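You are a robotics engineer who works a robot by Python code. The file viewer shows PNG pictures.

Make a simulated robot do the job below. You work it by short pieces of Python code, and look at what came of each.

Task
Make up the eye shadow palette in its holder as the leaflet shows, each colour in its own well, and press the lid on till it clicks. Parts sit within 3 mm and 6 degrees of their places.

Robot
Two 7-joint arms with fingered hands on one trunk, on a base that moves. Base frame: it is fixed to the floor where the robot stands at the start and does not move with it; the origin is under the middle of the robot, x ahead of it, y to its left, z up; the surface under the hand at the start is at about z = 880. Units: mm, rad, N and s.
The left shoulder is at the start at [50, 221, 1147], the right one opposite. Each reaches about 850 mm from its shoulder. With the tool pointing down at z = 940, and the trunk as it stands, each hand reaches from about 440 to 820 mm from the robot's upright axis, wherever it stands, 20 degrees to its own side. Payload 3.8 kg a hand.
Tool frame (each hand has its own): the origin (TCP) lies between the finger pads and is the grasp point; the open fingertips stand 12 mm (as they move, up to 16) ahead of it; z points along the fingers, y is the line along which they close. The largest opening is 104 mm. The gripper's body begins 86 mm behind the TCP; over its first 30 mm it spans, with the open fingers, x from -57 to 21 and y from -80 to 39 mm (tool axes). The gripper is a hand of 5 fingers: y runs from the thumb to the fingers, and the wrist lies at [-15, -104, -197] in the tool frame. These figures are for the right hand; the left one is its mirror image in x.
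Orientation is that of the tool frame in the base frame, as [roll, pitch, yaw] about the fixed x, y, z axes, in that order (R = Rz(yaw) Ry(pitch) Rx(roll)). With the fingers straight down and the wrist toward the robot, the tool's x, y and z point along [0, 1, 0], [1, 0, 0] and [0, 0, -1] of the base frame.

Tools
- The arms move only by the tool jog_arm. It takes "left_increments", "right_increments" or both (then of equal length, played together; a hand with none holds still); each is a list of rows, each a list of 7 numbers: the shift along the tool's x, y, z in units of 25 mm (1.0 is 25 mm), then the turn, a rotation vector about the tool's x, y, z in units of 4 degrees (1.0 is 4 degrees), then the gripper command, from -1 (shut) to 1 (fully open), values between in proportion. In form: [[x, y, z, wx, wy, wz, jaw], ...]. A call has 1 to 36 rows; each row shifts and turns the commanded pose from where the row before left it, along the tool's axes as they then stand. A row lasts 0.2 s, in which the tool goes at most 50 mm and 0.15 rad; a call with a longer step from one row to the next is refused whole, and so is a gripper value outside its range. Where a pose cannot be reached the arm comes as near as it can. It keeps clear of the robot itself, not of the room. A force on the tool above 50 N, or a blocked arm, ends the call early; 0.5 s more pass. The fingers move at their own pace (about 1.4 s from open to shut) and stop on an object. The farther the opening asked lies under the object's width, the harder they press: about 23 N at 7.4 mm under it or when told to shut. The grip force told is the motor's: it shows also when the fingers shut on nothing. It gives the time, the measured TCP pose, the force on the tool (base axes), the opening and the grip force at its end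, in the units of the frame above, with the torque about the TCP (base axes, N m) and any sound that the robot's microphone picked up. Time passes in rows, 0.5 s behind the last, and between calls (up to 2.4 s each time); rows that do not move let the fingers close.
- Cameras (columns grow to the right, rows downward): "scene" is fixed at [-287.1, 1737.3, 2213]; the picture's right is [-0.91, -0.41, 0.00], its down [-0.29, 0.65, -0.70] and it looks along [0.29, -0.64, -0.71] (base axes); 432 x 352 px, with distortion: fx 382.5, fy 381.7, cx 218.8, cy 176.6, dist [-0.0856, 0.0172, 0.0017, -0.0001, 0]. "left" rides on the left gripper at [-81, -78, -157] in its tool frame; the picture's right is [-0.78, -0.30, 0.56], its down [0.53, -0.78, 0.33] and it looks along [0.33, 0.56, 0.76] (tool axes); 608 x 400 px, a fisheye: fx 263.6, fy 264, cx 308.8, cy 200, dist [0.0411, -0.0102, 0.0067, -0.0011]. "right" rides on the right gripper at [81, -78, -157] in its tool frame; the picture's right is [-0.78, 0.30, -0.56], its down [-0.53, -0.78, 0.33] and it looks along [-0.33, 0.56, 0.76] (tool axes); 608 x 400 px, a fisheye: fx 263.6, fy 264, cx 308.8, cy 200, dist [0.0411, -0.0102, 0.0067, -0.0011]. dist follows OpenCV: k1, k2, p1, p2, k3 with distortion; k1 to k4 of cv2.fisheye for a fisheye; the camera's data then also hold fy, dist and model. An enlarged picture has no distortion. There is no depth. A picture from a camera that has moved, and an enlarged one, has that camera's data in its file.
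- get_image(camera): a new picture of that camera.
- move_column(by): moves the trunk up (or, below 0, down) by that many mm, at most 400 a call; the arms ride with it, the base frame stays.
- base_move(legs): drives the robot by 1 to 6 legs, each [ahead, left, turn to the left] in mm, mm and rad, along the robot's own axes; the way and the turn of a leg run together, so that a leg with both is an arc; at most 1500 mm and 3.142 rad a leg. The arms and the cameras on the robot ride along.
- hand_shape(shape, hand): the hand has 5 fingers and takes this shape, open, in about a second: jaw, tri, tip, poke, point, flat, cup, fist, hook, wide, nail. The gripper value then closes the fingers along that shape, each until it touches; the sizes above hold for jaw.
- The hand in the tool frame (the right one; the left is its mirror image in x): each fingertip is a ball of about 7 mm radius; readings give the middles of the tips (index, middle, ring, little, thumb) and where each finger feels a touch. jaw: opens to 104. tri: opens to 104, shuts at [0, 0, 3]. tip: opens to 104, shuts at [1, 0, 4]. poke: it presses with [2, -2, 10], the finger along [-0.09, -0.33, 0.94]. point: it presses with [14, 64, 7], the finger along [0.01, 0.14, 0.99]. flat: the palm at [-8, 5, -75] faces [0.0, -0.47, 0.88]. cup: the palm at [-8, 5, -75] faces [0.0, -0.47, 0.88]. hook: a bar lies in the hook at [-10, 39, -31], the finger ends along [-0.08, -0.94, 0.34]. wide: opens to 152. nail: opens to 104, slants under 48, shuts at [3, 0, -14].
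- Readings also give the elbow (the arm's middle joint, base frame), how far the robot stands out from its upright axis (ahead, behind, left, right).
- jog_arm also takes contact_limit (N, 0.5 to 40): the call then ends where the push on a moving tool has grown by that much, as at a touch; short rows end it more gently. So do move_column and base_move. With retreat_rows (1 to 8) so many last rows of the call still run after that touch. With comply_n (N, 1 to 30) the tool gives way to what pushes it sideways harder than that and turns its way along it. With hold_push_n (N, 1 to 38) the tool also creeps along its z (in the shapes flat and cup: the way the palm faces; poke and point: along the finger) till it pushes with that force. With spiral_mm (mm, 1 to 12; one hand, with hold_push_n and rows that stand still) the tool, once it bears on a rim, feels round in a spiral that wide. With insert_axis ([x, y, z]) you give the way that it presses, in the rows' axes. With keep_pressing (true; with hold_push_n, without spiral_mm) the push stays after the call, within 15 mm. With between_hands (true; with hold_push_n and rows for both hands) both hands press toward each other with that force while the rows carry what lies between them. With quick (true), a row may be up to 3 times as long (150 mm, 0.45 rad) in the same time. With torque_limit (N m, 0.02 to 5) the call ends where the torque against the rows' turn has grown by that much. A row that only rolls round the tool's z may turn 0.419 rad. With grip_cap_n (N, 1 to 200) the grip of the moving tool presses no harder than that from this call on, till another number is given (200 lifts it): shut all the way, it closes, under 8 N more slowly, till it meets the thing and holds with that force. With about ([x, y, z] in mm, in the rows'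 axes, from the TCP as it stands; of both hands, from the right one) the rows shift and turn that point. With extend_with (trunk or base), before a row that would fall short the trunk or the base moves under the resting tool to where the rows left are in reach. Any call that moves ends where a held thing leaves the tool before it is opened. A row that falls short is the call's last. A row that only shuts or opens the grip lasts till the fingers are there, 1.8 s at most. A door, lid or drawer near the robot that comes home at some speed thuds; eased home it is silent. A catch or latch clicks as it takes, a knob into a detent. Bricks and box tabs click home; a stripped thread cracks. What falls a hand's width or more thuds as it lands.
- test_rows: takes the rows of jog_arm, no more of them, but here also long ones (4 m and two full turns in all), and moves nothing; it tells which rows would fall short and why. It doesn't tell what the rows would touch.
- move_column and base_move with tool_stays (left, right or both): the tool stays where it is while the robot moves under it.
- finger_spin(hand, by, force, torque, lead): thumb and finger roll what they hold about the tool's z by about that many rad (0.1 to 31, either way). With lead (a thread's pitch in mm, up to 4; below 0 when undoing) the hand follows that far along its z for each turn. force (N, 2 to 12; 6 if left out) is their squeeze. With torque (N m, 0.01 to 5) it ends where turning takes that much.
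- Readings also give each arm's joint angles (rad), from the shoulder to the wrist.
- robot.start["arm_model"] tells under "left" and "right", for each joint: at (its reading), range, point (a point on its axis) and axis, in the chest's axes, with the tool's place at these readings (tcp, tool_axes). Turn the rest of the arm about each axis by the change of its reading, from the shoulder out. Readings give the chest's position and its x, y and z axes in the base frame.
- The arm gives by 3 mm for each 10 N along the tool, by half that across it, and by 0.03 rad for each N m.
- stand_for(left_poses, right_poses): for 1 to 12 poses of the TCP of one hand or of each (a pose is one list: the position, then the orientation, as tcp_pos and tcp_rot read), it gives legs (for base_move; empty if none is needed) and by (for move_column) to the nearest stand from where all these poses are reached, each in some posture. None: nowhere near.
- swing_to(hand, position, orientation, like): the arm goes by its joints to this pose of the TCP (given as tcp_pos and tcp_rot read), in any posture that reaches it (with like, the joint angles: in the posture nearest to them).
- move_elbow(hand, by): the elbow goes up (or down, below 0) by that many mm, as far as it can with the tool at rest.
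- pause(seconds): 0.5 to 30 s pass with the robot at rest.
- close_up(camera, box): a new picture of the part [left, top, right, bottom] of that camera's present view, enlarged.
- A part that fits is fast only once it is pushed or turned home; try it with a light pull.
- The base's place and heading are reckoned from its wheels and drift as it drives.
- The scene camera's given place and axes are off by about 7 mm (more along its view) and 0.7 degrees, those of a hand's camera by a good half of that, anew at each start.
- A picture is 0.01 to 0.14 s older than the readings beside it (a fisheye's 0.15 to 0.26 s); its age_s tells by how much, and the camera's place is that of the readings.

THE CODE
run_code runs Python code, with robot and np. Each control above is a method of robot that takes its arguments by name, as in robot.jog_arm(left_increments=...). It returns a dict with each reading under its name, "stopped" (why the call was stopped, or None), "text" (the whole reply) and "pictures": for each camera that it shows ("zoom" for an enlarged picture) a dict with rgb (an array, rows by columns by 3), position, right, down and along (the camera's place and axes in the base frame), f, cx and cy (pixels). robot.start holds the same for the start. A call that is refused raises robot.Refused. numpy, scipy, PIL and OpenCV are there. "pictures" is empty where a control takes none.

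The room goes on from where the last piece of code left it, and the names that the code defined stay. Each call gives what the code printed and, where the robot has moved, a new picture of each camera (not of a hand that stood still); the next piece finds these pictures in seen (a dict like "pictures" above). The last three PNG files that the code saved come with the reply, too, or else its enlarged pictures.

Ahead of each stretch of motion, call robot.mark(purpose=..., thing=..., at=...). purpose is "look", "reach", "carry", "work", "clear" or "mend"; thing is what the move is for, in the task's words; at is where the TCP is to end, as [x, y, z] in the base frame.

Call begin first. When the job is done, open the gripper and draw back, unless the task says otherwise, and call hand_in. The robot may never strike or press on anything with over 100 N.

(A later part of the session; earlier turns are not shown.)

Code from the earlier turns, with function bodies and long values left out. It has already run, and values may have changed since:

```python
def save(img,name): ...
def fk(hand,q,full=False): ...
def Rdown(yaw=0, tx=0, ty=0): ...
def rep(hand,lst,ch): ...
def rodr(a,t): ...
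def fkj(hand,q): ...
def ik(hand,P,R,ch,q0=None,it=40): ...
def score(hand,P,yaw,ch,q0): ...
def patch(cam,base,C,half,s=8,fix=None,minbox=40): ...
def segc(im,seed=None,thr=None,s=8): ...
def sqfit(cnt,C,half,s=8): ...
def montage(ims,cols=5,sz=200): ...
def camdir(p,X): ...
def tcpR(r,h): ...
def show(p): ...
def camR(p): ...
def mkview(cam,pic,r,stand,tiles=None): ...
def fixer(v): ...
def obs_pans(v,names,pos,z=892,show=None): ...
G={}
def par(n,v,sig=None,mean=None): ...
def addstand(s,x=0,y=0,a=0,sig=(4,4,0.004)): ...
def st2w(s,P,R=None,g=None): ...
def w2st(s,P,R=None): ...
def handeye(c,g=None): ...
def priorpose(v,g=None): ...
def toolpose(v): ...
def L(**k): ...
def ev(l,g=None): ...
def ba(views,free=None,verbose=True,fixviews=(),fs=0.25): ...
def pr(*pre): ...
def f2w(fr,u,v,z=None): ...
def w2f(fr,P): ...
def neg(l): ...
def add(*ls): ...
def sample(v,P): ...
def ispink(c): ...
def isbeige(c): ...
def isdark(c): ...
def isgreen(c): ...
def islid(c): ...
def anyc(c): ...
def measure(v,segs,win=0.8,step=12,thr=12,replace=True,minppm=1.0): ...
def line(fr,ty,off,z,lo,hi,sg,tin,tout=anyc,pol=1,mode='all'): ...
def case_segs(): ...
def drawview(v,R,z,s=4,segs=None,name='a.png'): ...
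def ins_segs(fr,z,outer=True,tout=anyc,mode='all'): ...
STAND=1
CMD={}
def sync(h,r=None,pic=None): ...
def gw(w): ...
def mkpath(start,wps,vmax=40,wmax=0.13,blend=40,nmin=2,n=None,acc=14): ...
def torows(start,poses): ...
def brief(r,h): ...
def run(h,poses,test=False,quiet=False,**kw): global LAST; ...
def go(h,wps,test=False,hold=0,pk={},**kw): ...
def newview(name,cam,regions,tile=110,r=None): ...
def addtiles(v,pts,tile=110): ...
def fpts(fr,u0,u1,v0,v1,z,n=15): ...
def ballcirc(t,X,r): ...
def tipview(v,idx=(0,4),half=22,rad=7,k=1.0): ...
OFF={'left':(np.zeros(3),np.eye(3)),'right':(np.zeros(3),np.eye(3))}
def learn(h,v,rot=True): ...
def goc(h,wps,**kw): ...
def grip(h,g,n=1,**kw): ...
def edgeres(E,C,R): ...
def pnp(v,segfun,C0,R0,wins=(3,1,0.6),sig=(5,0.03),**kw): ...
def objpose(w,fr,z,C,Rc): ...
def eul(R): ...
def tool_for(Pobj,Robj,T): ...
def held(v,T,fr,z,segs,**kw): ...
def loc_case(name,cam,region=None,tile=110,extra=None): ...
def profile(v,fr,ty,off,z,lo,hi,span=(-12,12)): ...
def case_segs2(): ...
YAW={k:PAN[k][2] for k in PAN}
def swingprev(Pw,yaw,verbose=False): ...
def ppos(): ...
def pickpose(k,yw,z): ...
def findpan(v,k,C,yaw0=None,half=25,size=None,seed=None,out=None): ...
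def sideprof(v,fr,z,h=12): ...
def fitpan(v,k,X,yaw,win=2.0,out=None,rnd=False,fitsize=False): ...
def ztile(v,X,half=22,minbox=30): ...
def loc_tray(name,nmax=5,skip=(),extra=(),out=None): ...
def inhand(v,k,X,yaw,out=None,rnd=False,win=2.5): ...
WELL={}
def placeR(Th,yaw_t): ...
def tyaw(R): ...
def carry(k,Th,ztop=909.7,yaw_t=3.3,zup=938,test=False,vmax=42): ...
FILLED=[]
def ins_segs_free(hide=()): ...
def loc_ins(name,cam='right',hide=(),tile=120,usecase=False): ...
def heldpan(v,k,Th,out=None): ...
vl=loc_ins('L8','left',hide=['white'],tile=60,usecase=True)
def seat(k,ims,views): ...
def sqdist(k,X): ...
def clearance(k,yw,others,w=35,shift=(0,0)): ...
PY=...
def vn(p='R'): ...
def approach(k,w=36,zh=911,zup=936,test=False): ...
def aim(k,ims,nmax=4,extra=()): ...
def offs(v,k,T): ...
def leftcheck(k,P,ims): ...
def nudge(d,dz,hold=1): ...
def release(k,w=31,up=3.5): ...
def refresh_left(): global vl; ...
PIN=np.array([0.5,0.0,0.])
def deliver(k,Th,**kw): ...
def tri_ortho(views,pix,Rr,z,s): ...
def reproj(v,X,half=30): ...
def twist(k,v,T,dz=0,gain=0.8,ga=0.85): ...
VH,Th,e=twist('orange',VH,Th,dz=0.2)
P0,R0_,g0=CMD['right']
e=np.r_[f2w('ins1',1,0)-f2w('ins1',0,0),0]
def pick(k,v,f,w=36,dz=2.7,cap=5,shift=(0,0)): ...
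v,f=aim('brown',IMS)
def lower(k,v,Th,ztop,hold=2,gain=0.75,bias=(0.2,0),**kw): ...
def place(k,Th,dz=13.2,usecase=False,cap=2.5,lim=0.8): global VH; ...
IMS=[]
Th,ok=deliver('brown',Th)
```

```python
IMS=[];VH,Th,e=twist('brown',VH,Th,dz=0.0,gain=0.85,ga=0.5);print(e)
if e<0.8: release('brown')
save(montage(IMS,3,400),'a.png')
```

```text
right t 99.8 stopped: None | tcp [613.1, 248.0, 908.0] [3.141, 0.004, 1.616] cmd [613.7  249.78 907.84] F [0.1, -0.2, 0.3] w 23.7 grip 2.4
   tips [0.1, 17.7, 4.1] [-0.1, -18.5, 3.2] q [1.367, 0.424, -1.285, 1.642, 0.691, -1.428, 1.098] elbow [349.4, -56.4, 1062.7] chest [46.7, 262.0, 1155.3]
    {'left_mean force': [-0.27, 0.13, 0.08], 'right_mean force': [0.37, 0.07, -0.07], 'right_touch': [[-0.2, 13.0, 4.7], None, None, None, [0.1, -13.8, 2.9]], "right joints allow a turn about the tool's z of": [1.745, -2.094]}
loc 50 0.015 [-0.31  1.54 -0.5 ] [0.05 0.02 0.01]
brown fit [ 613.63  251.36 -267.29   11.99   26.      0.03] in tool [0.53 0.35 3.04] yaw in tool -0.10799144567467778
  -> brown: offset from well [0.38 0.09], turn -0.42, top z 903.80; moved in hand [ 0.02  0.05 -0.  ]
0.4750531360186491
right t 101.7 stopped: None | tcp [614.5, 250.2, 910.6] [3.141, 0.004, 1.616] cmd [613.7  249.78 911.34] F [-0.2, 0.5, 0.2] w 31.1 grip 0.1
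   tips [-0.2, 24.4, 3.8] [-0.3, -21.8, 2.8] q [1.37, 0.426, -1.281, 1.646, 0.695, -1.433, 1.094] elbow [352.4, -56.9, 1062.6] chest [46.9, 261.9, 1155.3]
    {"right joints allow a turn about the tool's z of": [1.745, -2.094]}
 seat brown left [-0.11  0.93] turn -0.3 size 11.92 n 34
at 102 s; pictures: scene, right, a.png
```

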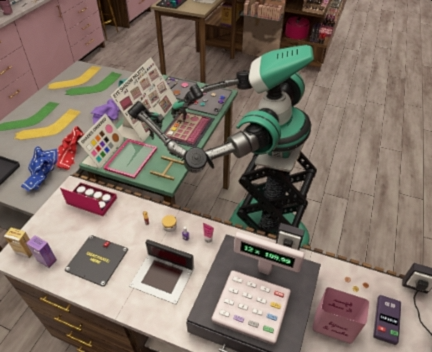

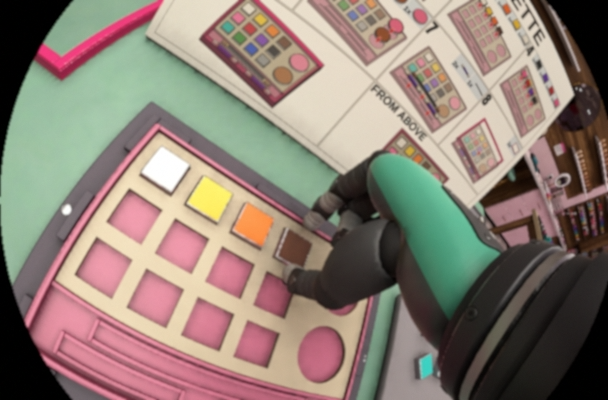

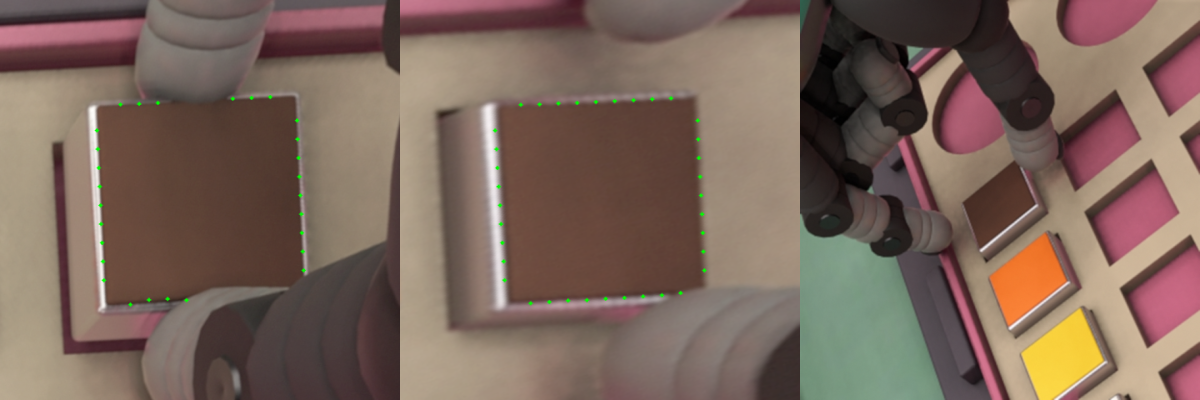

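```python
FILLED.append('brown')
MEANOFF=np.array([0.3,-0.85]);HIST=[]
def lower(k,v,Th,ztop,hold=2,bias=(0.2,0),**kw):
    learn('right',v,rot=True);o=OFF['right'][0].copy();HIST.append([k,o.copy()])
    Pt,Rt=toolpose(v);d,a,P=offs(v,k,Th)
    Rn=rodr([0,0,1],-np.radians(a))@Rt
    Pn=f2w('ins1',*(np.array(WELL[k])+bias),ztop)-Rn@Th[0]
    Pn[:2]+=(MEANOFF-o[:2])*[0.55,0.7];Pn[2]+=(0.6-o[2])*0.4
    ps=[]
    for fxy,fz in [(0.6,0.3),(1,0.72),(1,1)]:
        p=np.r_[Pt[:2]+(Pn[:2]-Pt[:2])*fxy,Pt[2]+(Pn[2]-Pt[2])*fz];R=rodr([0,0,1],-np.radians(a)*fxy)@Rt
        ps.append([*w2st(STAND,p+o,OFF['right'][1]@R),-1])
    return run('right',ps+[ps[-1]]*hold,**kw)
def place(k,Th,dz=13.2,usecase=False,cap=2.5,lim=0.8):
    global VH
    v=loc_ins(vn(),hide=[k],usecase=usecase)
    T=heldpan(v,k,Th,IMS)
    if np.linalg.norm(T[0]-Th[0])>2.0: print('SLIPPED?');VH=v;return T,False
    ztop=G['zi1']+dz-T[0][2]
    r=lower(k,v,T,ztop,grip_cap_n=cap)
    v=loc_ins(vn(),hide=[k],usecase=usecase);VH=v
    learn('right',v);HIST[-1].append(OFF['right'][0].copy())
    T=heldpan(v,k,T,IMS);d,a,P=offs(v,k,T);leftcheck(k,P,IMS)
    ok=np.abs(d-[0.1,0]).max()+abs(a)*0.22<lim and P[2]<ztop+1.2
    print('OK' if ok else 'NOT YET')
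    return T,ok
def fetch(k,**kw):
    global Th
    go('right',[(pickpose(k,PY[k],930)[0],Rdown(PY[k]),0)],test=True) if 0 else None
    r=approach(k)
    if r['stopped']: return None
    v,f=aim(k,IMS)
    if f is None: return None
    Th=pick(k,v,f,**kw);return Th
approach('pink',test=True)
IMS=[];Th=fetch('pink')
if IMS: save(montage(IMS,3,400),'a.png')
```

```text
18 every row is in reach
right fingertips at the last pose, as now bent (base frame): [[622.0, -52.0, 907.0], [628.0, -80.0, 964.0], [645.0, -83.0, 972.0], [657.0, -84.0, 978.0], [620.0, -98.0, 909.0]]
right t 105.5 stopped: None | tcp [619.8, -76.6, 910.1] [-3.141, 0.0, 3.117] cmd [621.41 -76.37 911.  ] F [-0.6, -0.3, 0.6] w 34.1 grip 0.1
   tips [-0.4, 24.8, 4.5] [-0.7, -26.2, 3.0] q [1.379, 0.771, -0.99, 0.834, 1.81, -1.642, -1.52] elbow [305.9, -146.3, 1087.6] chest [46.8, 261.8, 1154.8]
    {'left_mean force': [-0.02, -0.16, -0.01], 'right_mean force': [-0.1, 0.11, 0.03], "right joints allow a turn about the tool's z of": [4.189, -0.349]}
loc ['green', 'black', 'blue', 'grey'] shift [ 0.79 -0.63  0.16] res 0.28 tool [620.63 -76.45 909.98]
pink seen [621.05 -76.33  -1.21  11.82  34.     0.07] vs map [0.15 0.04]
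right cmd-actual [0.78 0.08 1.02] [0.06 0.02 0.16]
right t 107.0 stopped: None | tcp [621.3, -76.7, 897.0] [-3.139, 0.0, 3.117] cmd [622.33 -76.26 896.66] F [-0.6, -0.6, 1.2] w 34.1 grip 0.1
   tips [-0.4, 24.8, 4.5] [-0.7, -26.2, 3.0] q [1.36, 0.761, -0.988, 0.817, 1.805, -1.627, -1.539] elbow [304.6, -142.0, 1086.5] chest [46.9, 261.9, 1154.8]
    {"right joints allow a turn about the tool's z of": [4.189, -0.349]}
right t 108.5 stopped: None | tcp [621.2, -76.6, 897.2] [-3.139, 0.0, 3.117] cmd [622.33 -76.26 896.66] F [0.1, -0.5, 0.4] w 19.5 grip 4.9
   tips [-0.2, 17.0, 3.9] [0.1, -19.0, 2.8] q [1.361, 0.761, -0.988, 0.817, 1.805, -1.627, -1.539] elbow [305.1, -144.2, 1084.5] chest [46.8, 261.8, 1154.8]
    {'left_mean force': [0.07, 0.17, 0.21], 'right_mean force': [-0.17, 0.19, 0.23], 'right_touch': [[-0.1, 12.0, 3.0], None, None, None, [0.0, -14.3, 3.7]], "right joints allow a turn about the tool's z of": [4.189, -0.349]}
loc ['green', 'black', 'beige', 'teal'] shift [ 0.03 -0.14  0.22] res 0.19 tool [621.5 -76.2 897. ]
pink fit [620.82 -76.21  -0.25  11.92  26.     0.07] in tool [ 0.68 -0.02  4.07] yaw in tool -1.1102023870930964
at 108 s; pictures: scene, right, a.png
```

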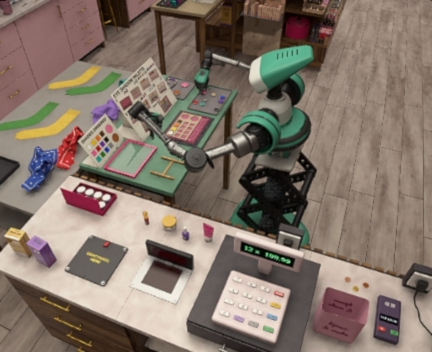

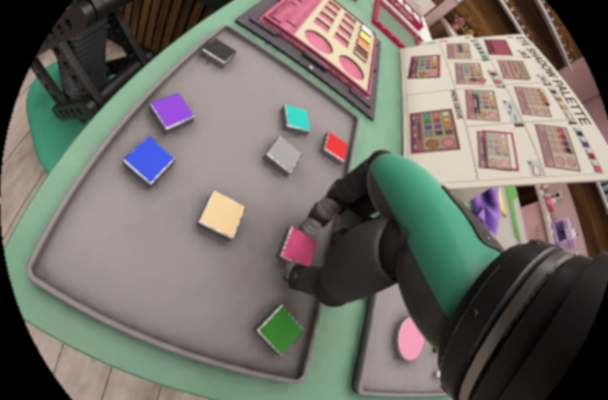

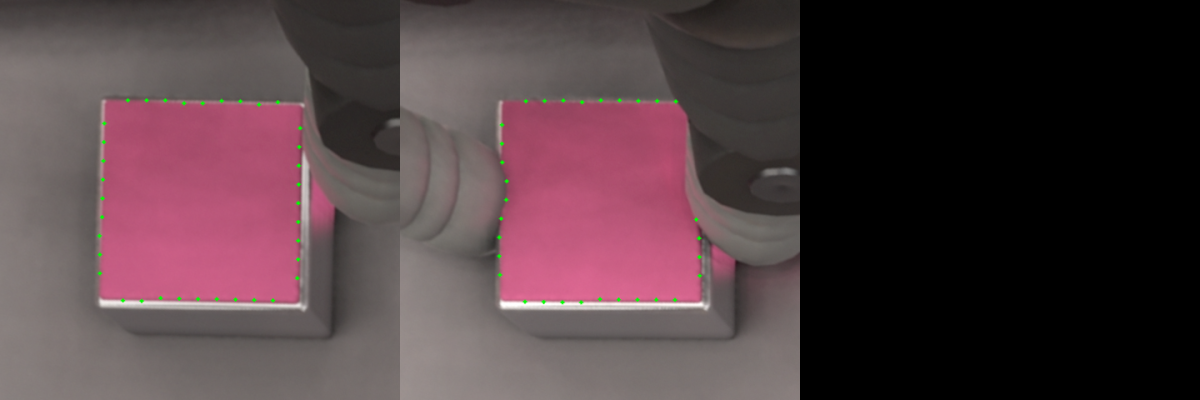

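```python
P0,R0_=CMD['right'][:2]
r=run('right',[[P0,R0_,-1],[P0+[0,0,-1.0],R0_,-1],[P0+[0,0,-2.0],R0_,-1]],grip_cap_n=1)
r=grip('right',-1,n=2,grip_cap_n=5)
v2=loc_tray(vn(),4,skip=('pink',));IMS=[]
Th=inhand(v2,'pink',np.r_[ppos()['pink'],G['zpan']],YAW['pink'],IMS)
def pick(k,v,f,w=36,zc=895.3,cap=5,shift=(0,0)):
    rnd=k in('rbrown','rpink')
    learn('right',v,rot=True);Pt,Rt=toolpose(v);o=OFF['right'][0]
    a=0 if rnd else (f[2]-tyaw(Rt)+45)%90-45
    if abs(a)<0.5: a=0
    Rn=rodr([0,0,1],np.radians(a))@Rt
    Pn=np.r_[f[:2],zc-o[2]*0.75]-Rn@(PIN+[shift[0],shift[1],0])*[1,1,0]
    ps=[]
    for fxy,fz in [(0.6,0.22),(1,0.6),(1,0.88),(1,1)]:
        p=np.r_[Pt[:2]+(Pn[:2]-Pt[:2])*fxy,Pt[2]+(Pn[2]-Pt[2])*fz];R=rodr([0,0,1],np.radians(a)*fxy)@Rt
        ps.append([*w2st(STAND,p+o,OFF['right'][1]@R),gw(w)])
    r=run('right',ps)
    if r['stopped'] or abs(r['right_ft_force'][2])>7: print('CHECK');return None
    r=grip('right',-1,n=2,grip_cap_n=cap)
    v2=loc_tray(vn(),4,skip=(k,),extra=())
    ims2=[];T=inhand(v2,k,np.r_[f[:2],G['zpan']],f[2],ims2,rnd)
    if ims2: IMS.append(ims2[0])
    return T
save(IMS[0],'a.png')
```

```text
right t 109.6 stopped: None | tcp [621.3, -76.4, 897.0] [-3.141, 0.001, 3.117] cmd [622.33 -76.26 894.66] F [0.2, 0.4, 4.3] w 19.5 grip 0.9
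   tips [-0.2, 17.0, 3.9] [-0.3, -20.3, 2.9] q [1.361, 0.757, -0.986, 0.812, 1.805, -1.627, -1.545] elbow [306.9, -142.9, 1088.9] chest [46.3, 262.1, 1154.9]
    {'right_touch': [[1.1, 16.1, 9.5], None, None, None, [-0.2, -14.3, 4.1]], "right joints allow a turn about the tool's z of": [4.014, -0.349]}
right t 110.5 stopped: None | tcp [621.7, -76.0, 896.6] [3.141, 0.001, 3.117] cmd [622.33 -76.26 894.66] F [-1.3, -0.4, 4.8] w 18.6 grip 4.9
   tips [-0.2, 17.0, 3.9] [-0.1, -19.3, 3.5] q [1.361, 0.757, -0.986, 0.812, 1.805, -1.627, -1.545] elbow [306.9, -142.9, 1088.9] chest [46.4, 262.1, 1154.8]
    {'left_mean force': [0.2, -0.05, -0.24], 'right_mean force': [-0.28, -0.05, 3.6], 'right_touch': [[0.7, 15.4, 7.5], None, None, None, [0.3, -14.4, 4.3]], "right joints allow a turn about the tool's z of": [4.014, -0.349]}
loc ['green', 'black', 'beige', 'teal'] shift [ 0.14 -0.42  0.25] res 0.24 tool [621.64 -75.84 896.85]
pink fit [620.75 -75.85  -1.42  11.87  25.     0.1 ] in tool [ 0.9  -0.03  3.92] yaw in tool 0.0889843106671151
at 110 s; pictures: scene, a.png
```

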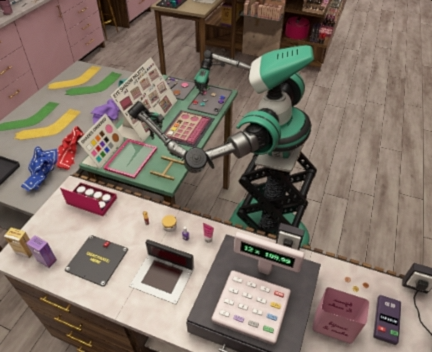

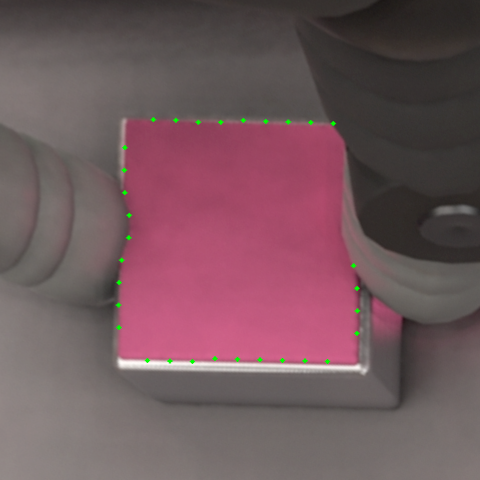

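```python
TX=-1.5
P0,R0_=CMD['right'][:2];piv=np.array([0,21.5,13.4]);Rn=R0_@rodr([1,0,0],np.radians(TX-0.2));Pn=P0+R0_@piv-Rn@piv+[0,0,0.4]
r=run('right',[[P0,R0_,-1],[Pn,Rn,-1],[Pn,Rn,-1]],grip_cap_n=1)
r=grip('right',-1,n=2,grip_cap_n=5)
v2=loc_tray(vn(),4,skip=('pink',));IMS=[]
Th=inhand(v2,'pink',np.r_[ppos()['pink'],G['zpan']],YAW['pink'],IMS);print(eul(Th[1]))
def pickpose(k,yw,z):
    R=Rdown(yw,TX);return np.array([G[f'p{k}_x'],G[f'p{k}_y'],z])-R@PIN,R
def carry(k,Th,ztop=909.7,yaw_t=3.3,zup=934,test=False,vmax=42):
    Ro=placeR(Th,yaw_t) if k not in('rbrown','rpink') else None
    Rt=Rdown(tyaw(Ro@Th[1].T) if Ro is not None else yaw_t,TX)
    Ph=f2w('ins1',*WELL[k],ztop)-Rt@Th[0]
    P0,R0_=st2w(STAND,*CMD['right'][:2])
    OFF['right']=(np.zeros(3),np.eye(3))
    if not test: robot.mark(purpose='carry',thing=k+' pan',at=[round(Ph[0]),round(Ph[1]),907])
    return go('right',[(np.r_[P0[:2],zup],R0_,-1),(np.r_[Ph[:2],zup+2],Rt,-1),(Ph,Rt,-1)],pk=dict(vmax=vmax,acc=8,blend=20,wmax=0.135),hold=2,test=test)
save(IMS[0],'a.png')
```

```text
right t 111.5 stopped: None | tcp [621.4, -76.6, 896.9] [3.116, -0.001, 3.118] cmd [622.33 -76.65 894.41] F [0.2, -0.1, 3.9] w 20.6 grip 0.9
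   tips [0.5, 17.8, 4.1] [-0.1, -19.3, 3.5] q [1.358, 0.752, -0.976, 0.785, 1.819, -1.637, -1.562] elbow [310.4, -143.6, 1084.1] chest [46.4, 262.1, 1154.8]
    {'right_touch': [[-0.6, 12.6, 4.5], None, None, None, [2.9, -18.8, 8.8]], "right joints allow a turn about the tool's z of": [4.014, -0.349]}
right t 112.4 stopped: None | tcp [621.3, -76.8, 896.8] [3.116, -0.001, 3.118] cmd [622.33 -76.65 894.41] F [1.1, -0.6, 4.8] w 18.4 grip 4.9
   tips [0.2, 17.1, 5.4] [-0.1, -19.3, 3.5] q [1.358, 0.752, -0.976, 0.785, 1.819, -1.637, -1.562] elbow [310.4, -143.6, 1084.1] chest [46.4, 262.0, 1154.8]
    {'left_mean force': [0.04, -0.02, -0.03], 'right_mean force': [0.52, -0.3, 4.49], 'right_touch': [[-0.1, 13.0, 4.6], None, None, None, [0.8, -17.2, 7.2]], "right joints allow a turn about the tool's z of": [4.014, -0.349]}
loc ['green', 'black', 'beige', 'teal'] shift [-0.1  -0.48  0.05] res 0.17 tool [621.45 -77.07 896.81]
pink fit [620.86 -76.72  -0.71  11.87  25.     0.09] in tool [0.58 0.24 3.88] yaw in tool -0.5923588686916048
[178.55   0.05 179.41]
at 112 s; pictures: scene, a.png
```

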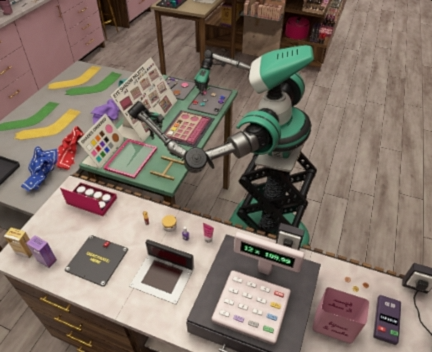

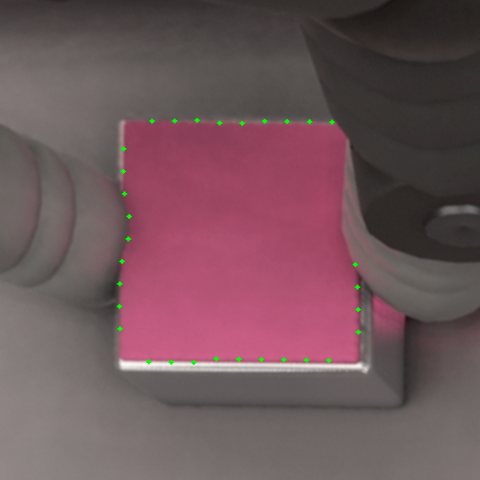

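```python
def carry(k,Th,ztop=909.7,yaw_t=3.3,zup=927,test=False,vmax=40):
    if k in('rbrown','rpink'):
        R1=rodr([0,0,1],0)@Th[1].T;Rt=rodr([0,0,1],np.radians(yaw_t-tyaw(R1)))@R1
    else: Rt=placeR(Th,yaw_t)@Th[1].T
    Ph=f2w('ins1',*WELL[k],ztop)-Rt@Th[0]
    P0,R0_=st2w(STAND,*CMD['right'][:2])
    OFF['right']=(np.zeros(3),np.eye(3))
    if not test: robot.mark(purpose='carry',thing=k+' pan',at=[round(Ph[0]),round(Ph[1]),907])
    return go('right',[(np.r_[P0[:2],zup],R0_,-1),(np.r_[Ph[:2],zup+2],Rt,-1),(Ph,Rt,-1)],pk=dict(vmax=vmax,acc=7,blend=16,wmax=0.13),hold=2,test=test)
TX=-1.0
IMS=[];Th,ok=deliver('pink',Th,dz=13.6)
if IMS: save(montage(IMS,3,400),'a.png')
```

```text
right t 116.7 stopped: None | tcp [569.6, 359.9, 913.9] [3.116, -0.002, 1.617] cmd [568.95 359.41 913.57] F [-0.8, 0.0, 0.6] w 18.4 grip 5.1
   tips [0.2, 17.1, 5.4] [-0.1, -19.3, 3.5] q [1.393, 0.145, -1.349, 1.574, 0.606, -1.546, 1.272] elbow [367.6, 26.7, 1061.7] chest [46.8, 262.0, 1154.8]
    {'left_mean force': [0.24, -0.44, -0.01], 'right_mean force': [0.32, 0.2, 0.01], 'right_touch': [[-0.2, 12.4, 5.0], None, None, None, [0.5, -13.0, 3.4]], "right joints allow a turn about the tool's z of": [1.222, -2.269]}
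loc 45 0.025 [-0.59  1.03  0.12] [-0.01 -0.02 -0.09]
pink fit [569.1  361.67 -87.43  11.94  30.     0.04] in tool [ 0.94 -0.07  3.87] yaw in tool -0.012134058447173857
  -> pink: offset from well [-0.06  1.66], turn -0.55, top z 909.32; moved in hand [ 0.35 -0.31 -0.01]
right cmd-actual [-0.17 -1.32  0.38] [-0.05  0.03 -0.03]
right t 118.2 stopped: None | tcp [569.2, 358.5, 907.9] [3.119, -0.001, 1.619] cmd [569.56 358.09 907.89] F [0.1, 0.2, 1.2] w 18.5 grip 1.9
   tips [0.0, 17.5, 3.5] [-0.3, -20.6, 4.2] q [1.382, 0.15, -1.353, 1.574, 0.597, -1.538, 1.274] elbow [366.4, 22.9, 1058.9] chest [46.8, 262.0, 1154.8]
    {'left_mean force': [-0.03, -0.23, 0.23], 'right_mean force': [-0.16, -0.04, 0.51], 'right_touch': [[-0.6, 12.8, 4.9], None, None, None, [0.7, -14.9, 5.6]], "right joints allow a turn about the tool's z of": [1.396, -2.269]}
loc 43 0.022 [-0.44 -0.   -0.14] [ 0.1  -0.09 -0.15]
right cmd-actual [ 0.08 -0.9   0.61] [-0.09 -0.06  0.47]
pink fit [569.21 360.66 -88.83  11.91  24.     0.08] in tool [ 1.66 -0.29  3.87] yaw in tool 1.4384578029278146
  -> pink: offset from well [-0.01  0.64], turn -1.95, top z 903.40; moved in hand [ 0.73 -0.22 -0.  ]
  left cam: (array([ 0.21, -0.35]), array([ 0.14, 11.78, 17.  ,  0.29]))
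NOT YET
at 118 s; pictures: scene, right, a.png
```

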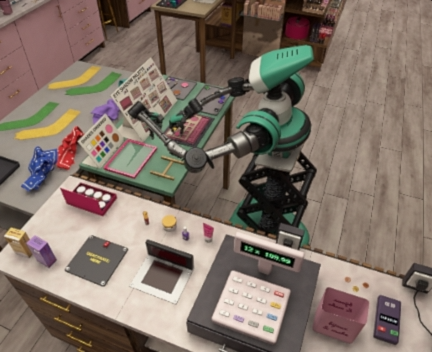

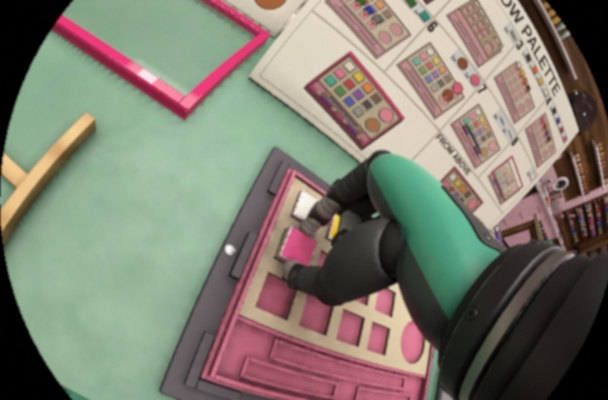

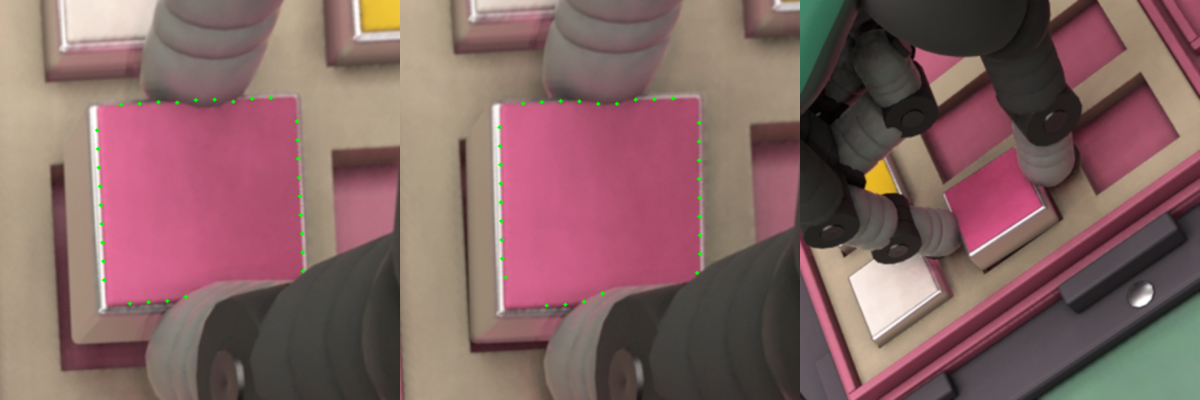

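```python
IMS=[];r=release('pink',w=30)
save(montage(IMS,2,500),'a.png')
```

```text
right t 120.1 stopped: None | tcp [569.2, 358.2, 911.4] [3.115, -0.003, 1.618] cmd [569.56 358.09 911.39] F [0.2, -0.1, 0.1] w 31.5 grip 0.0
   tips [-0.4, 25.0, 4.9] [-1.1, -25.3, 2.4] q [1.388, 0.148, -1.347, 1.578, 0.602, -1.545, 1.271] elbow [365.1, 22.9, 1060.6] chest [46.9, 262.0, 1154.8]
    {"right joints allow a turn about the tool's z of": [1.396, -2.269]}
 seat pink left [0.41 0.21] turn 0.4 size 11.65 n 34
at 120 s; pictures: scene, right, a.png
```

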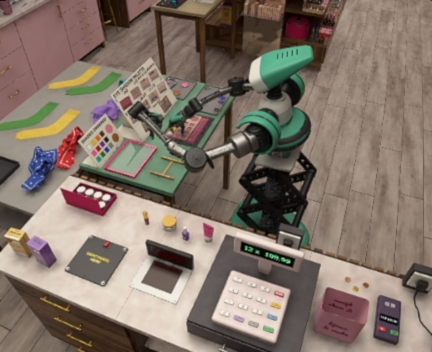

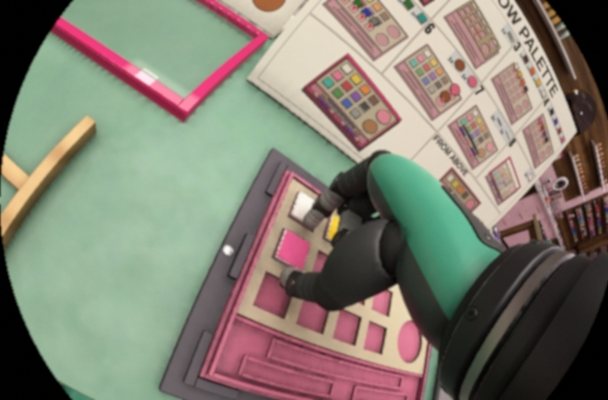

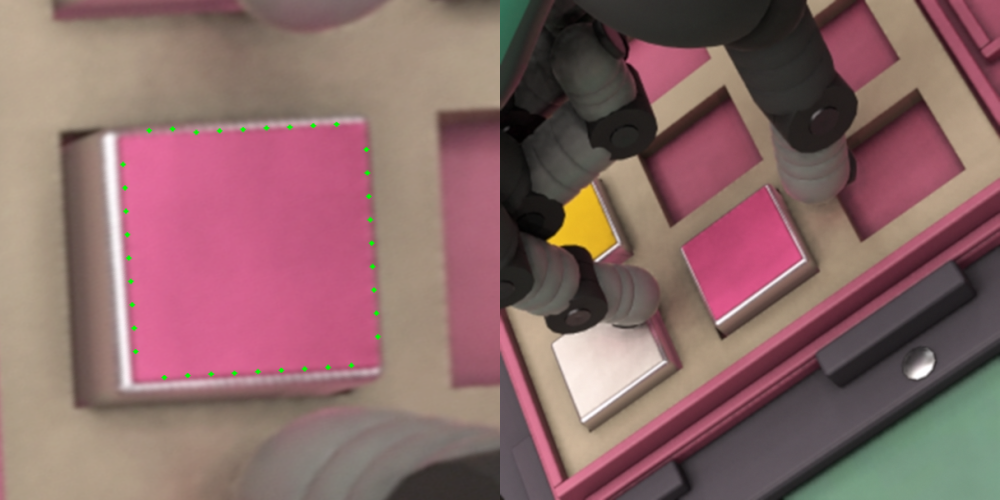

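```python
FILLED.append('pink')
approach('red',test=True)
IMS=[];Th=fetch('red',zc=895.6)
if IMS: save(montage(IMS,3,400),'a.png')
```

```text
19 every row is in reach
right fingertips at the last pose, as now bent (base frame): [[621.0, 64.0, 907.0], [632.0, 35.0, 963.0], [648.0, 34.0, 971.0], [659.0, 32.0, 976.0], [625.0, 14.0, 908.0]]
right t 124.3 stopped: None | tcp [624.7, 39.1, 910.6] [3.121, 0.003, -3.068] cmd [623.81  38.57 911.  ] F [0.4, -0.8, -0.5] w 34.7 grip 0.1
   tips [-0.6, 24.5, 4.0] [-1.1, -25.3, 2.4] q [1.363, 0.665, -1.026, 1.005, 1.822, -1.559, -1.37] elbow [321.0, -120.7, 1079.5] chest [46.8, 261.8, 1155.3]
    {'left_mean force': [0.11, -0.28, 0.16], 'right_mean force': [-0.36, -0.16, -0.24], "right joints allow a turn about the tool's z of": [4.189, -0.524]}
loc ['teal', 'beige', 'purple', 'black'] shift [-0.65 -0.28  1.1 ] res 0.24 tool [624.03  39.27 911.3 ]
red seen [623.32  38.33   4.74  11.92  33.     0.01] vs map [ 0.01 -0.2 ]
right cmd-actual [-0.22 -0.7  -0.3 ] [-0.2   0.15  0.33]
right t 125.3 stopped: None | tcp [623.4, 38.7, 896.7] [3.121, 0.003, -3.064] cmd [623.6   37.67 895.53] F [0.8, -0.6, 4.5] w 34.8 grip 0.0
   tips [-0.6, 24.5, 4.0] [0.1, -26.2, 2.7] q [1.34, 0.66, -1.026, 0.993, 1.815, -1.543, -1.393] elbow [319.0, -120.7, 1074.0] chest [46.4, 261.9, 1155.3]
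    {'right_touch': [None, None, None, None, [4.1, -29.0, 12.4]], "right joints allow a turn about the tool's z of": [4.189, -0.524]}
right t 127.0 stopped: None | tcp [623.3, 38.5, 896.4] [3.123, 0.004, -3.064] cmd [623.6   37.67 895.53] F [-0.1, -1.1, 1.8] w 22.4 grip 4.6
   tips [-0.1, 17.7, 4.5] [-0.5, -19.4, 2.7] q [1.34, 0.66, -1.026, 0.993, 1.813, -1.543, -1.393] elbow [319.0, -120.7, 1074.0] chest [46.4, 261.8, 1155.3]
    {'left_mean force': [-0.03, 0.07, 0.0], 'right_mean force': [0.0, -0.99, 3.72], 'right_touch': [[0.8, 11.8, 4.3], None, None, None, [0.4, -16.7, 7.4]], "right joints allow a turn about the tool's z of": [4.189, -0.524]}
loc ['teal', 'beige', 'purple', 'black'] shift [ 0.59 -0.4   0.06] res 0.15 tool [624.03  37.96 896.72]
red fit [623.8   37.73   5.23  11.98  27.     0.02] in tool [ 0.26 -0.28  3.78] yaw in tool -0.7743334790665699
at 127 s; pictures: scene, right, a.png
```

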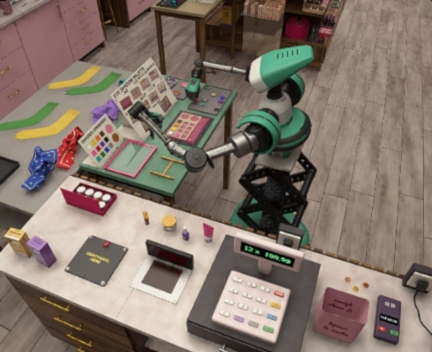

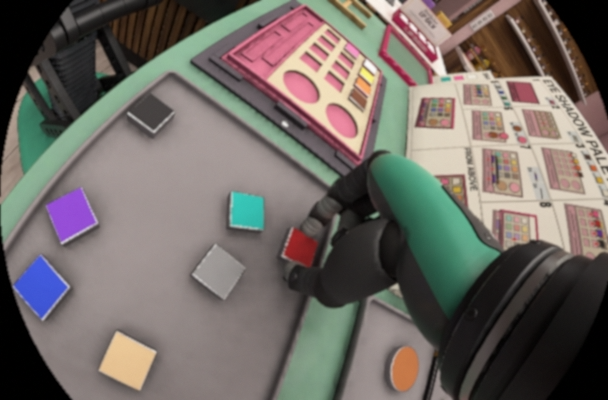

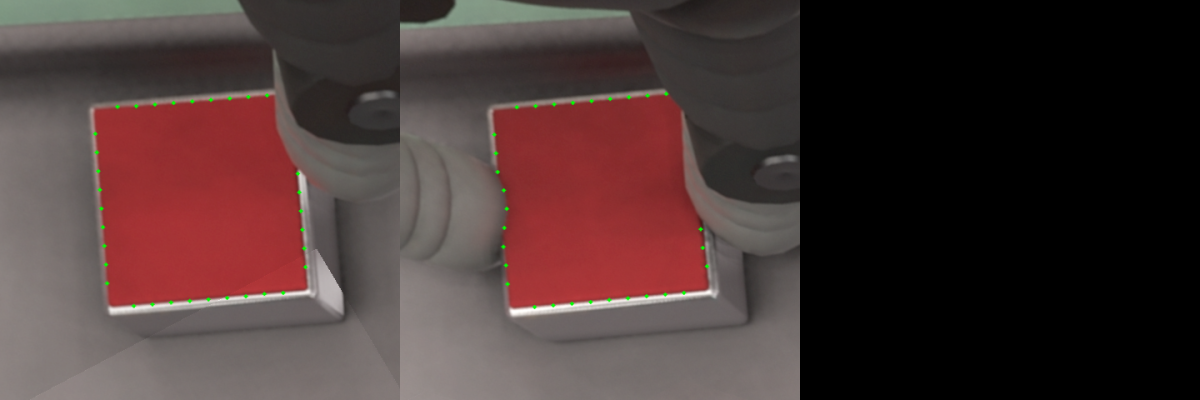

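```python
IMS=[];Th,ok=deliver('red',Th,dz=13.8)
if IMS: save(montage(IMS,3,400),'a.png')
```

```text
right t 131.6 stopped: None | tcp [572.2, 323.0, 913.1] [3.121, 0.007, 1.611] cmd [571.49 322.83 913.49] F [0.1, 0.1, -0.5] w 22.4 grip 5.1
   tips [-0.1, 17.7, 4.5] [-0.2, -18.7, 2.4] q [1.386, 0.253, -1.34, 1.662, 0.625, -1.546, 1.257] elbow [363.9, -6.8, 1064.1] chest [46.6, 262.0, 1155.5]
    {'left_mean force': [-0.2, -0.23, 0.13], 'right_mean force': [-0.06, 0.26, 0.17], 'right_touch': [[-0.2, 13.3, 4.6], None, None, None, [0.3, -13.0, 2.3]], "right joints allow a turn about the tool's z of": [1.571, -2.443]}
loc 43 0.022 [-0.8   0.32 -0.32] [-0.03 -0.01 -0.01]
red fit [570.88 324.06 -87.32  11.96  27.     0.04] in tool [ 0.43 -0.02  3.79] yaw in tool -0.3772217258761543
  -> red: offset from well [-0.34  1.01], turn -0.45, top z 908.90; moved in hand [0.17 0.26 0.  ]
right cmd-actual [ 0.65 -0.82  0.8 ] [0.2  0.13 0.05]
right t 133.1 stopped: None | tcp [571.6, 321.3, 907.4] [3.12, 0.007, 1.62] cmd [571.89 321.83 908.34] F [0.1, -0.8, -0.4] w 21.0 grip 2.2
   tips [0.1, 17.8, 4.1] [0.1, -19.8, 3.3] q [1.375, 0.26, -1.346, 1.662, 0.62, -1.531, 1.25] elbow [361.4, -6.7, 1064.6] chest [46.7, 261.9, 1155.5]
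    {'left_mean force': [-0.13, 0.45, 0.08], 'right_mean force': [-0.08, 0.3, -0.19], 'right_touch': [[-0.5, 12.5, 3.6], None, None, None, [0.3, -13.9, 3.6]], "right joints allow a turn about the tool's z of": [1.571, -2.443]}
loc 43 0.02 [-0.77  0.13 -0.25] [0.02 0.02 0.05]
right cmd-actual [ 0.79 -0.59  1.31] [ 0.14  0.16 -0.07]
red fit [570.91 323.04 -86.8   11.92  24.     0.06] in tool [ 0.66 -0.25  3.78] yaw in tool -0.3228100596356853
  -> red: offset from well [-0.37 -0.01], turn 0.07, top z 903.25; moved in hand [ 0.22 -0.23 -0.01]
  left cam: (array([0.54, 0.17]), array([ 3.93, 12.13, 25.  ,  0.08]))
OK
right t 135.0 stopped: None | tcp [570.7, 320.9, 911.1] [3.12, 0.007, 1.62] cmd [571.89 321.83 911.84] F [-0.4, -0.2, 0.4] w 29.5 grip 0.0
   tips [-0.3, 25.0, 4.4] [-0.8, -24.0, 2.7] q [1.381, 0.26, -1.34, 1.663, 0.625, -1.538, 1.246] elbow [360.6, -7.5, 1063.2] chest [46.7, 261.9, 1155.5]
    {"right joints allow a turn about the tool's z of": [1.571, -2.443]}
 seat red left [0.97 0.35] turn -0.5 size 11.89 n 30
at 135 s; pictures: scene, right, a.png
```

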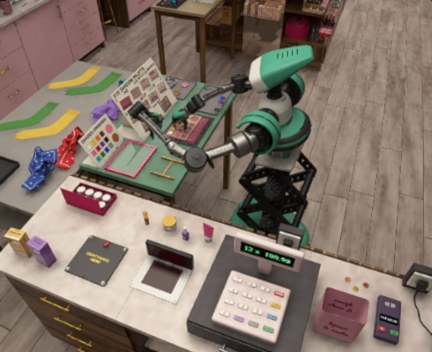

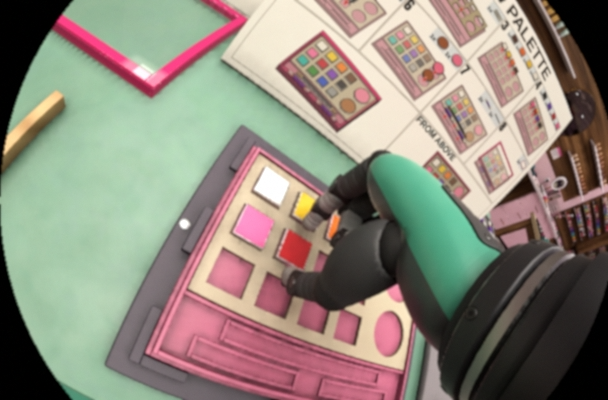

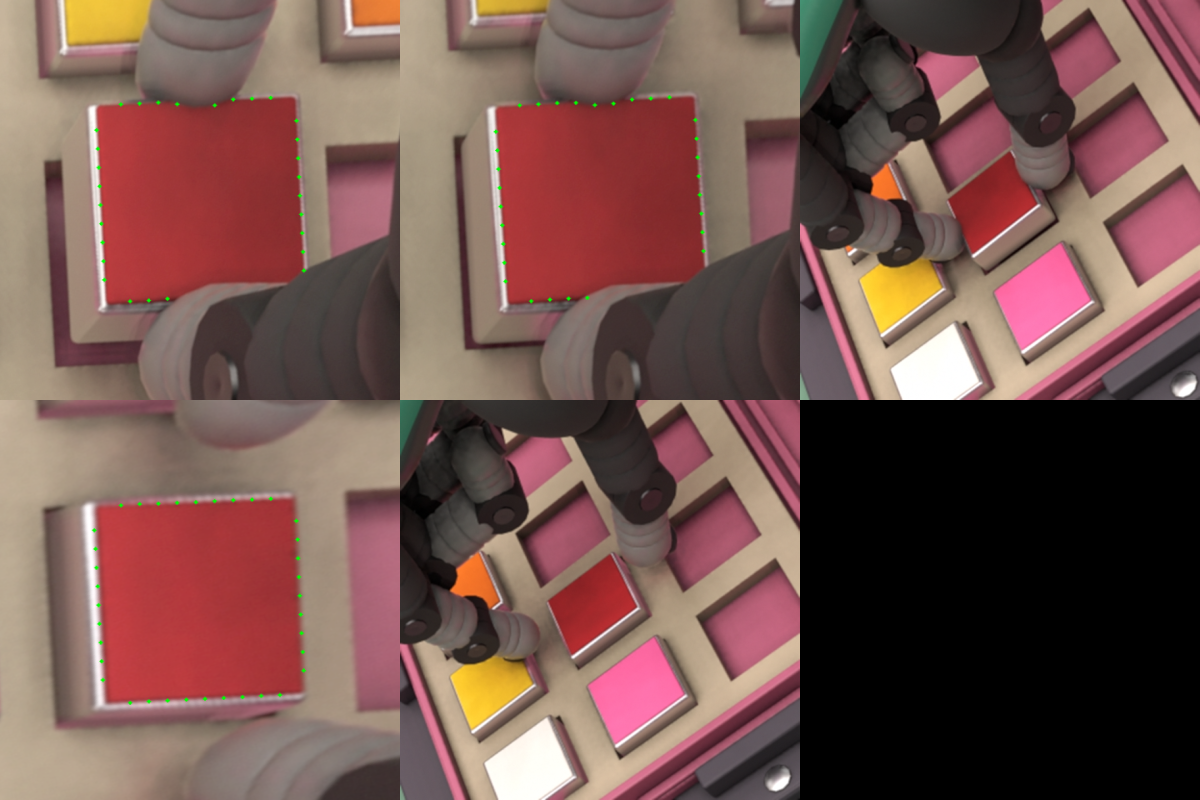

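```python
FILLED.append('red');MEANOFF=np.array([0.4,-0.8])
approach('purple',test=True)
IMS=[];Th=fetch('purple',zc=895.8,shift=(0,-0.8))
if IMS: save(montage(IMS,3,400),'a.png')
```

```text
16 every row is in reach
right fingertips at the last pose, as now bent (base frame): [[497.0, -12.0, 907.0], [492.0, -43.0, 963.0], [506.0, -52.0, 971.0], [516.0, -57.0, 976.0], [476.0, -57.0, 908.0]]
right t 138.4 stopped: None | tcp [487.2, -35.5, 910.9] [3.12, -0.001, 2.716] cmd [487.44 -35.71 911.  ] F [0.0, -0.2, -0.7] w 35.1 grip 0.1
   tips [-0.2, 25.4, 4.5] [0.5, -25.8, 3.0] q [1.098, 1.449, -1.044, 1.885, 1.976, -1.042, -0.878] elbow [142.6, -245.6, 1124.5] chest [46.5, 261.8, 1155.4]
    {'left_mean force': [-0.15, -0.09, -0.28], 'right_mean force': [0.07, 0.39, -0.09], "right joints allow a turn about the tool's z of": [3.316, -2.443]}
loc ['black'] shift [-0.3   0.38  0.11] res 0.02 tool [486.4  -34.82 910.93]
purple seen [487.05 -35.51 -23.91  11.79  33.     0.01] vs map [ 0.07 -0.01]
right cmd-actual [ 1.04 -0.89  0.07] [-0.25  0.04  0.38]
right t 139.4 stopped: None | tcp [488.7, -35.3, 897.3] [3.12, 0.001, 2.716] cmd [488.88 -35.88 895.82] F [-0.4, 0.8, 1.9] w 35.1 grip 0.1
   tips [-0.2, 25.4, 4.5] [0.5, -25.8, 3.0] q [1.077, 1.436, -1.056, 1.871, 1.969, -1.016, -0.895] elbow [145.6, -245.0, 1121.8] chest [46.5, 261.8, 1155.5]
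    {'right_touch': [None, None, None, None, [3.0, -30.7, 12.5]], "right joints allow a turn about the tool's z of": [3.316, -2.443]}
right t 141.1 stopped: None | tcp [488.7, -35.3, 897.2] [3.123, 0.001, 2.716] cmd [488.88 -35.88 895.82] F [-0.1, 0.3, 4.3] w 20.4 grip 5.0
   tips [-0.4, 17.9, 4.2] [0.2, -18.6, 2.8] q [1.077, 1.436, -1.054, 1.869, 1.965, -1.018, -0.894] elbow [145.9, -244.1, 1123.3] chest [46.3, 261.9, 1155.5]
    {'left_mean force': [-0.02, 0.12, 0.3], 'right_mean force': [-0.21, -0.81, 3.31], 'right_touch': [[0.4, 12.5, 4.2], None, None, None, [2.0, -16.8, 6.8]], "right joints allow a turn about the tool's z of": [3.316, -2.443]}
loc ['black'] shift [ 0.17 -0.11  0.01] res 0.01 tool [488.53 -35.38 896.94]
purple fit [487.55 -34.41 -23.78  11.83  26.     0.04] in tool [1.3  0.41 4.01] yaw in tool -0.6071718019291268
at 141 s; pictures: scene, right, a.png
```

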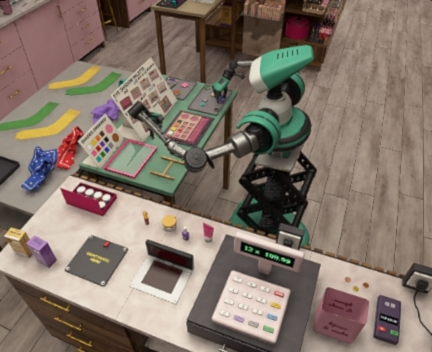

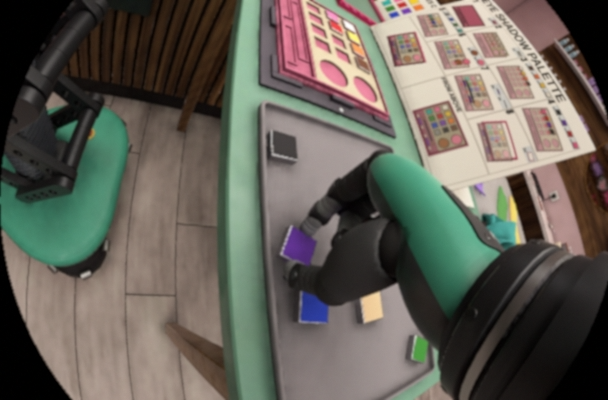

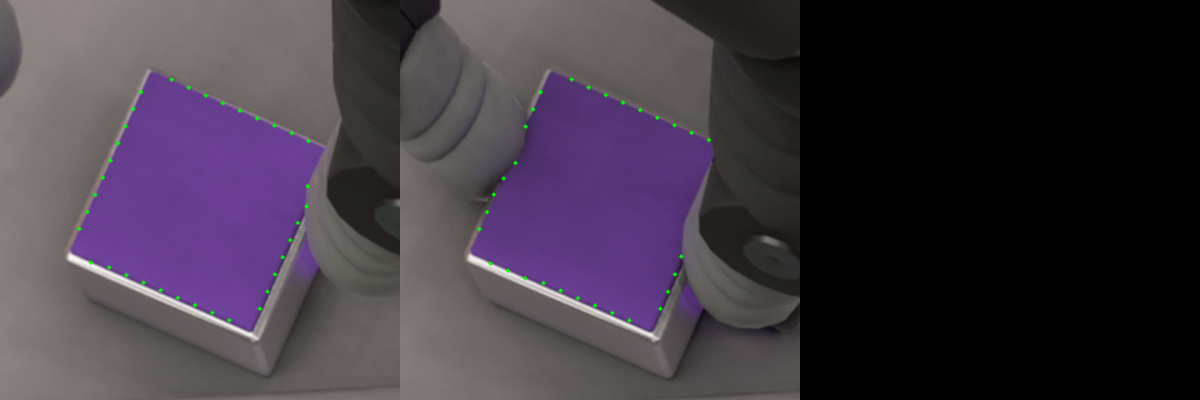

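```python
IMS=[];Th,ok=deliver('purple',Th,dz=13.8)
if IMS: save(montage(IMS,3,400),'a.png')
```

```text
right t 144.8 stopped: None | tcp [572.4, 285.2, 914.1] [3.123, -0.001, 1.614] cmd [572.87 284.81 913.71] F [0.7, -0.2, 0.1] w 19.4 grip 4.7
   tips [-0.4, 17.9, 4.2] [0.2, -18.6, 2.8] q [1.358, 0.375, -1.306, 1.756, 0.641, -1.531, 1.218] elbow [353.9, -40.0, 1059.9] chest [46.8, 262.0, 1154.8]
    {'left_mean force': [0.01, -0.09, -0.01], 'right_mean force': [-0.57, -0.13, -0.06], 'right_touch': [[0.1, 12.2, 5.6], None, None, None, [0.2, -12.8, 4.3]], "right joints allow a turn about the tool's z of": [1.92, -2.618]}
loc 34 0.021 [-0.72  0.19 -0.59] [-0.08  0.01 -0.1 ]
purple fit [571.7  287.27 -86.41  11.91  25.     0.06] in tool [ 1.54 -0.03  4.01] yaw in tool -1.2195249413082365
  -> purple: offset from well [-1.52  1.23], turn 0.47, top z 909.24; moved in hand [ 0.24 -0.44 -0.01]
right cmd-actual [ 1.14 -0.92  0.46] [-0.04 -0.01  0.15]
right t 146.3 stopped: None | tcp [573.6, 283.6, 907.9] [3.124, 0.001, 1.606] cmd [574.23 283.76 908.14] F [0.0, 0.3, -0.2] w 16.9 grip 2.5
   tips [0.1, 18.5, 5.7] [0.2, -19.8, 4.6] q [1.349, 0.375, -1.311, 1.751, 0.628, -1.525, 1.225] elbow [355.5, -39.4, 1056.9] chest [46.8, 262.0, 1154.8]
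    {'left_mean force': [0.2, -0.05, -0.52], 'right_mean force': [0.01, 0.19, 0.26], 'right_touch': [[0.5, 13.6, 5.7], None, None, None, [0.0, -12.5, 3.8]], "right joints allow a turn about the tool's z of": [1.92, -2.618]}
loc 31 0.011 [-0.95  1.09 -0.33] [ 0.01 -0.   -0.12]
right cmd-actual [ 1.35 -0.91  0.95] [-0.02 -0.05  0.15]
purple fit [572.78 286.31 -86.04  11.84  23.     0.04] in tool [ 1.65 -0.11  4.  ] yaw in tool -2.063309630257635
  -> purple: offset from well [-0.5   0.21], turn 0.84, top z 903.19; moved in hand [ 0.11 -0.08 -0.  ]
  left cam: (array([2.31, 0.67]), array([ 6.4 , 12.03, 25.  ,  0.08]))
OK
right t 148.2 stopped: None | tcp [574.4, 285.0, 911.4] [3.124, 0.0, 1.606] cmd [574.23 283.76 911.64] F [0.4, 0.8, -0.2] w 34.2 grip 0.1
   tips [0.2, 22.6, 3.6] [-0.1, -23.4, 3.5] q [1.354, 0.374, -1.306, 1.751, 0.634, -1.531, 1.222] elbow [356.3, -40.9, 1055.3] chest [46.8, 261.9, 1154.8]
    {"right joints allow a turn about the tool's z of": [1.92, -2.618]}
 seat purple left [0.69 0.83] turn -0.3 size 11.94 n 36
at 148 s; pictures: scene, right, a.png
```

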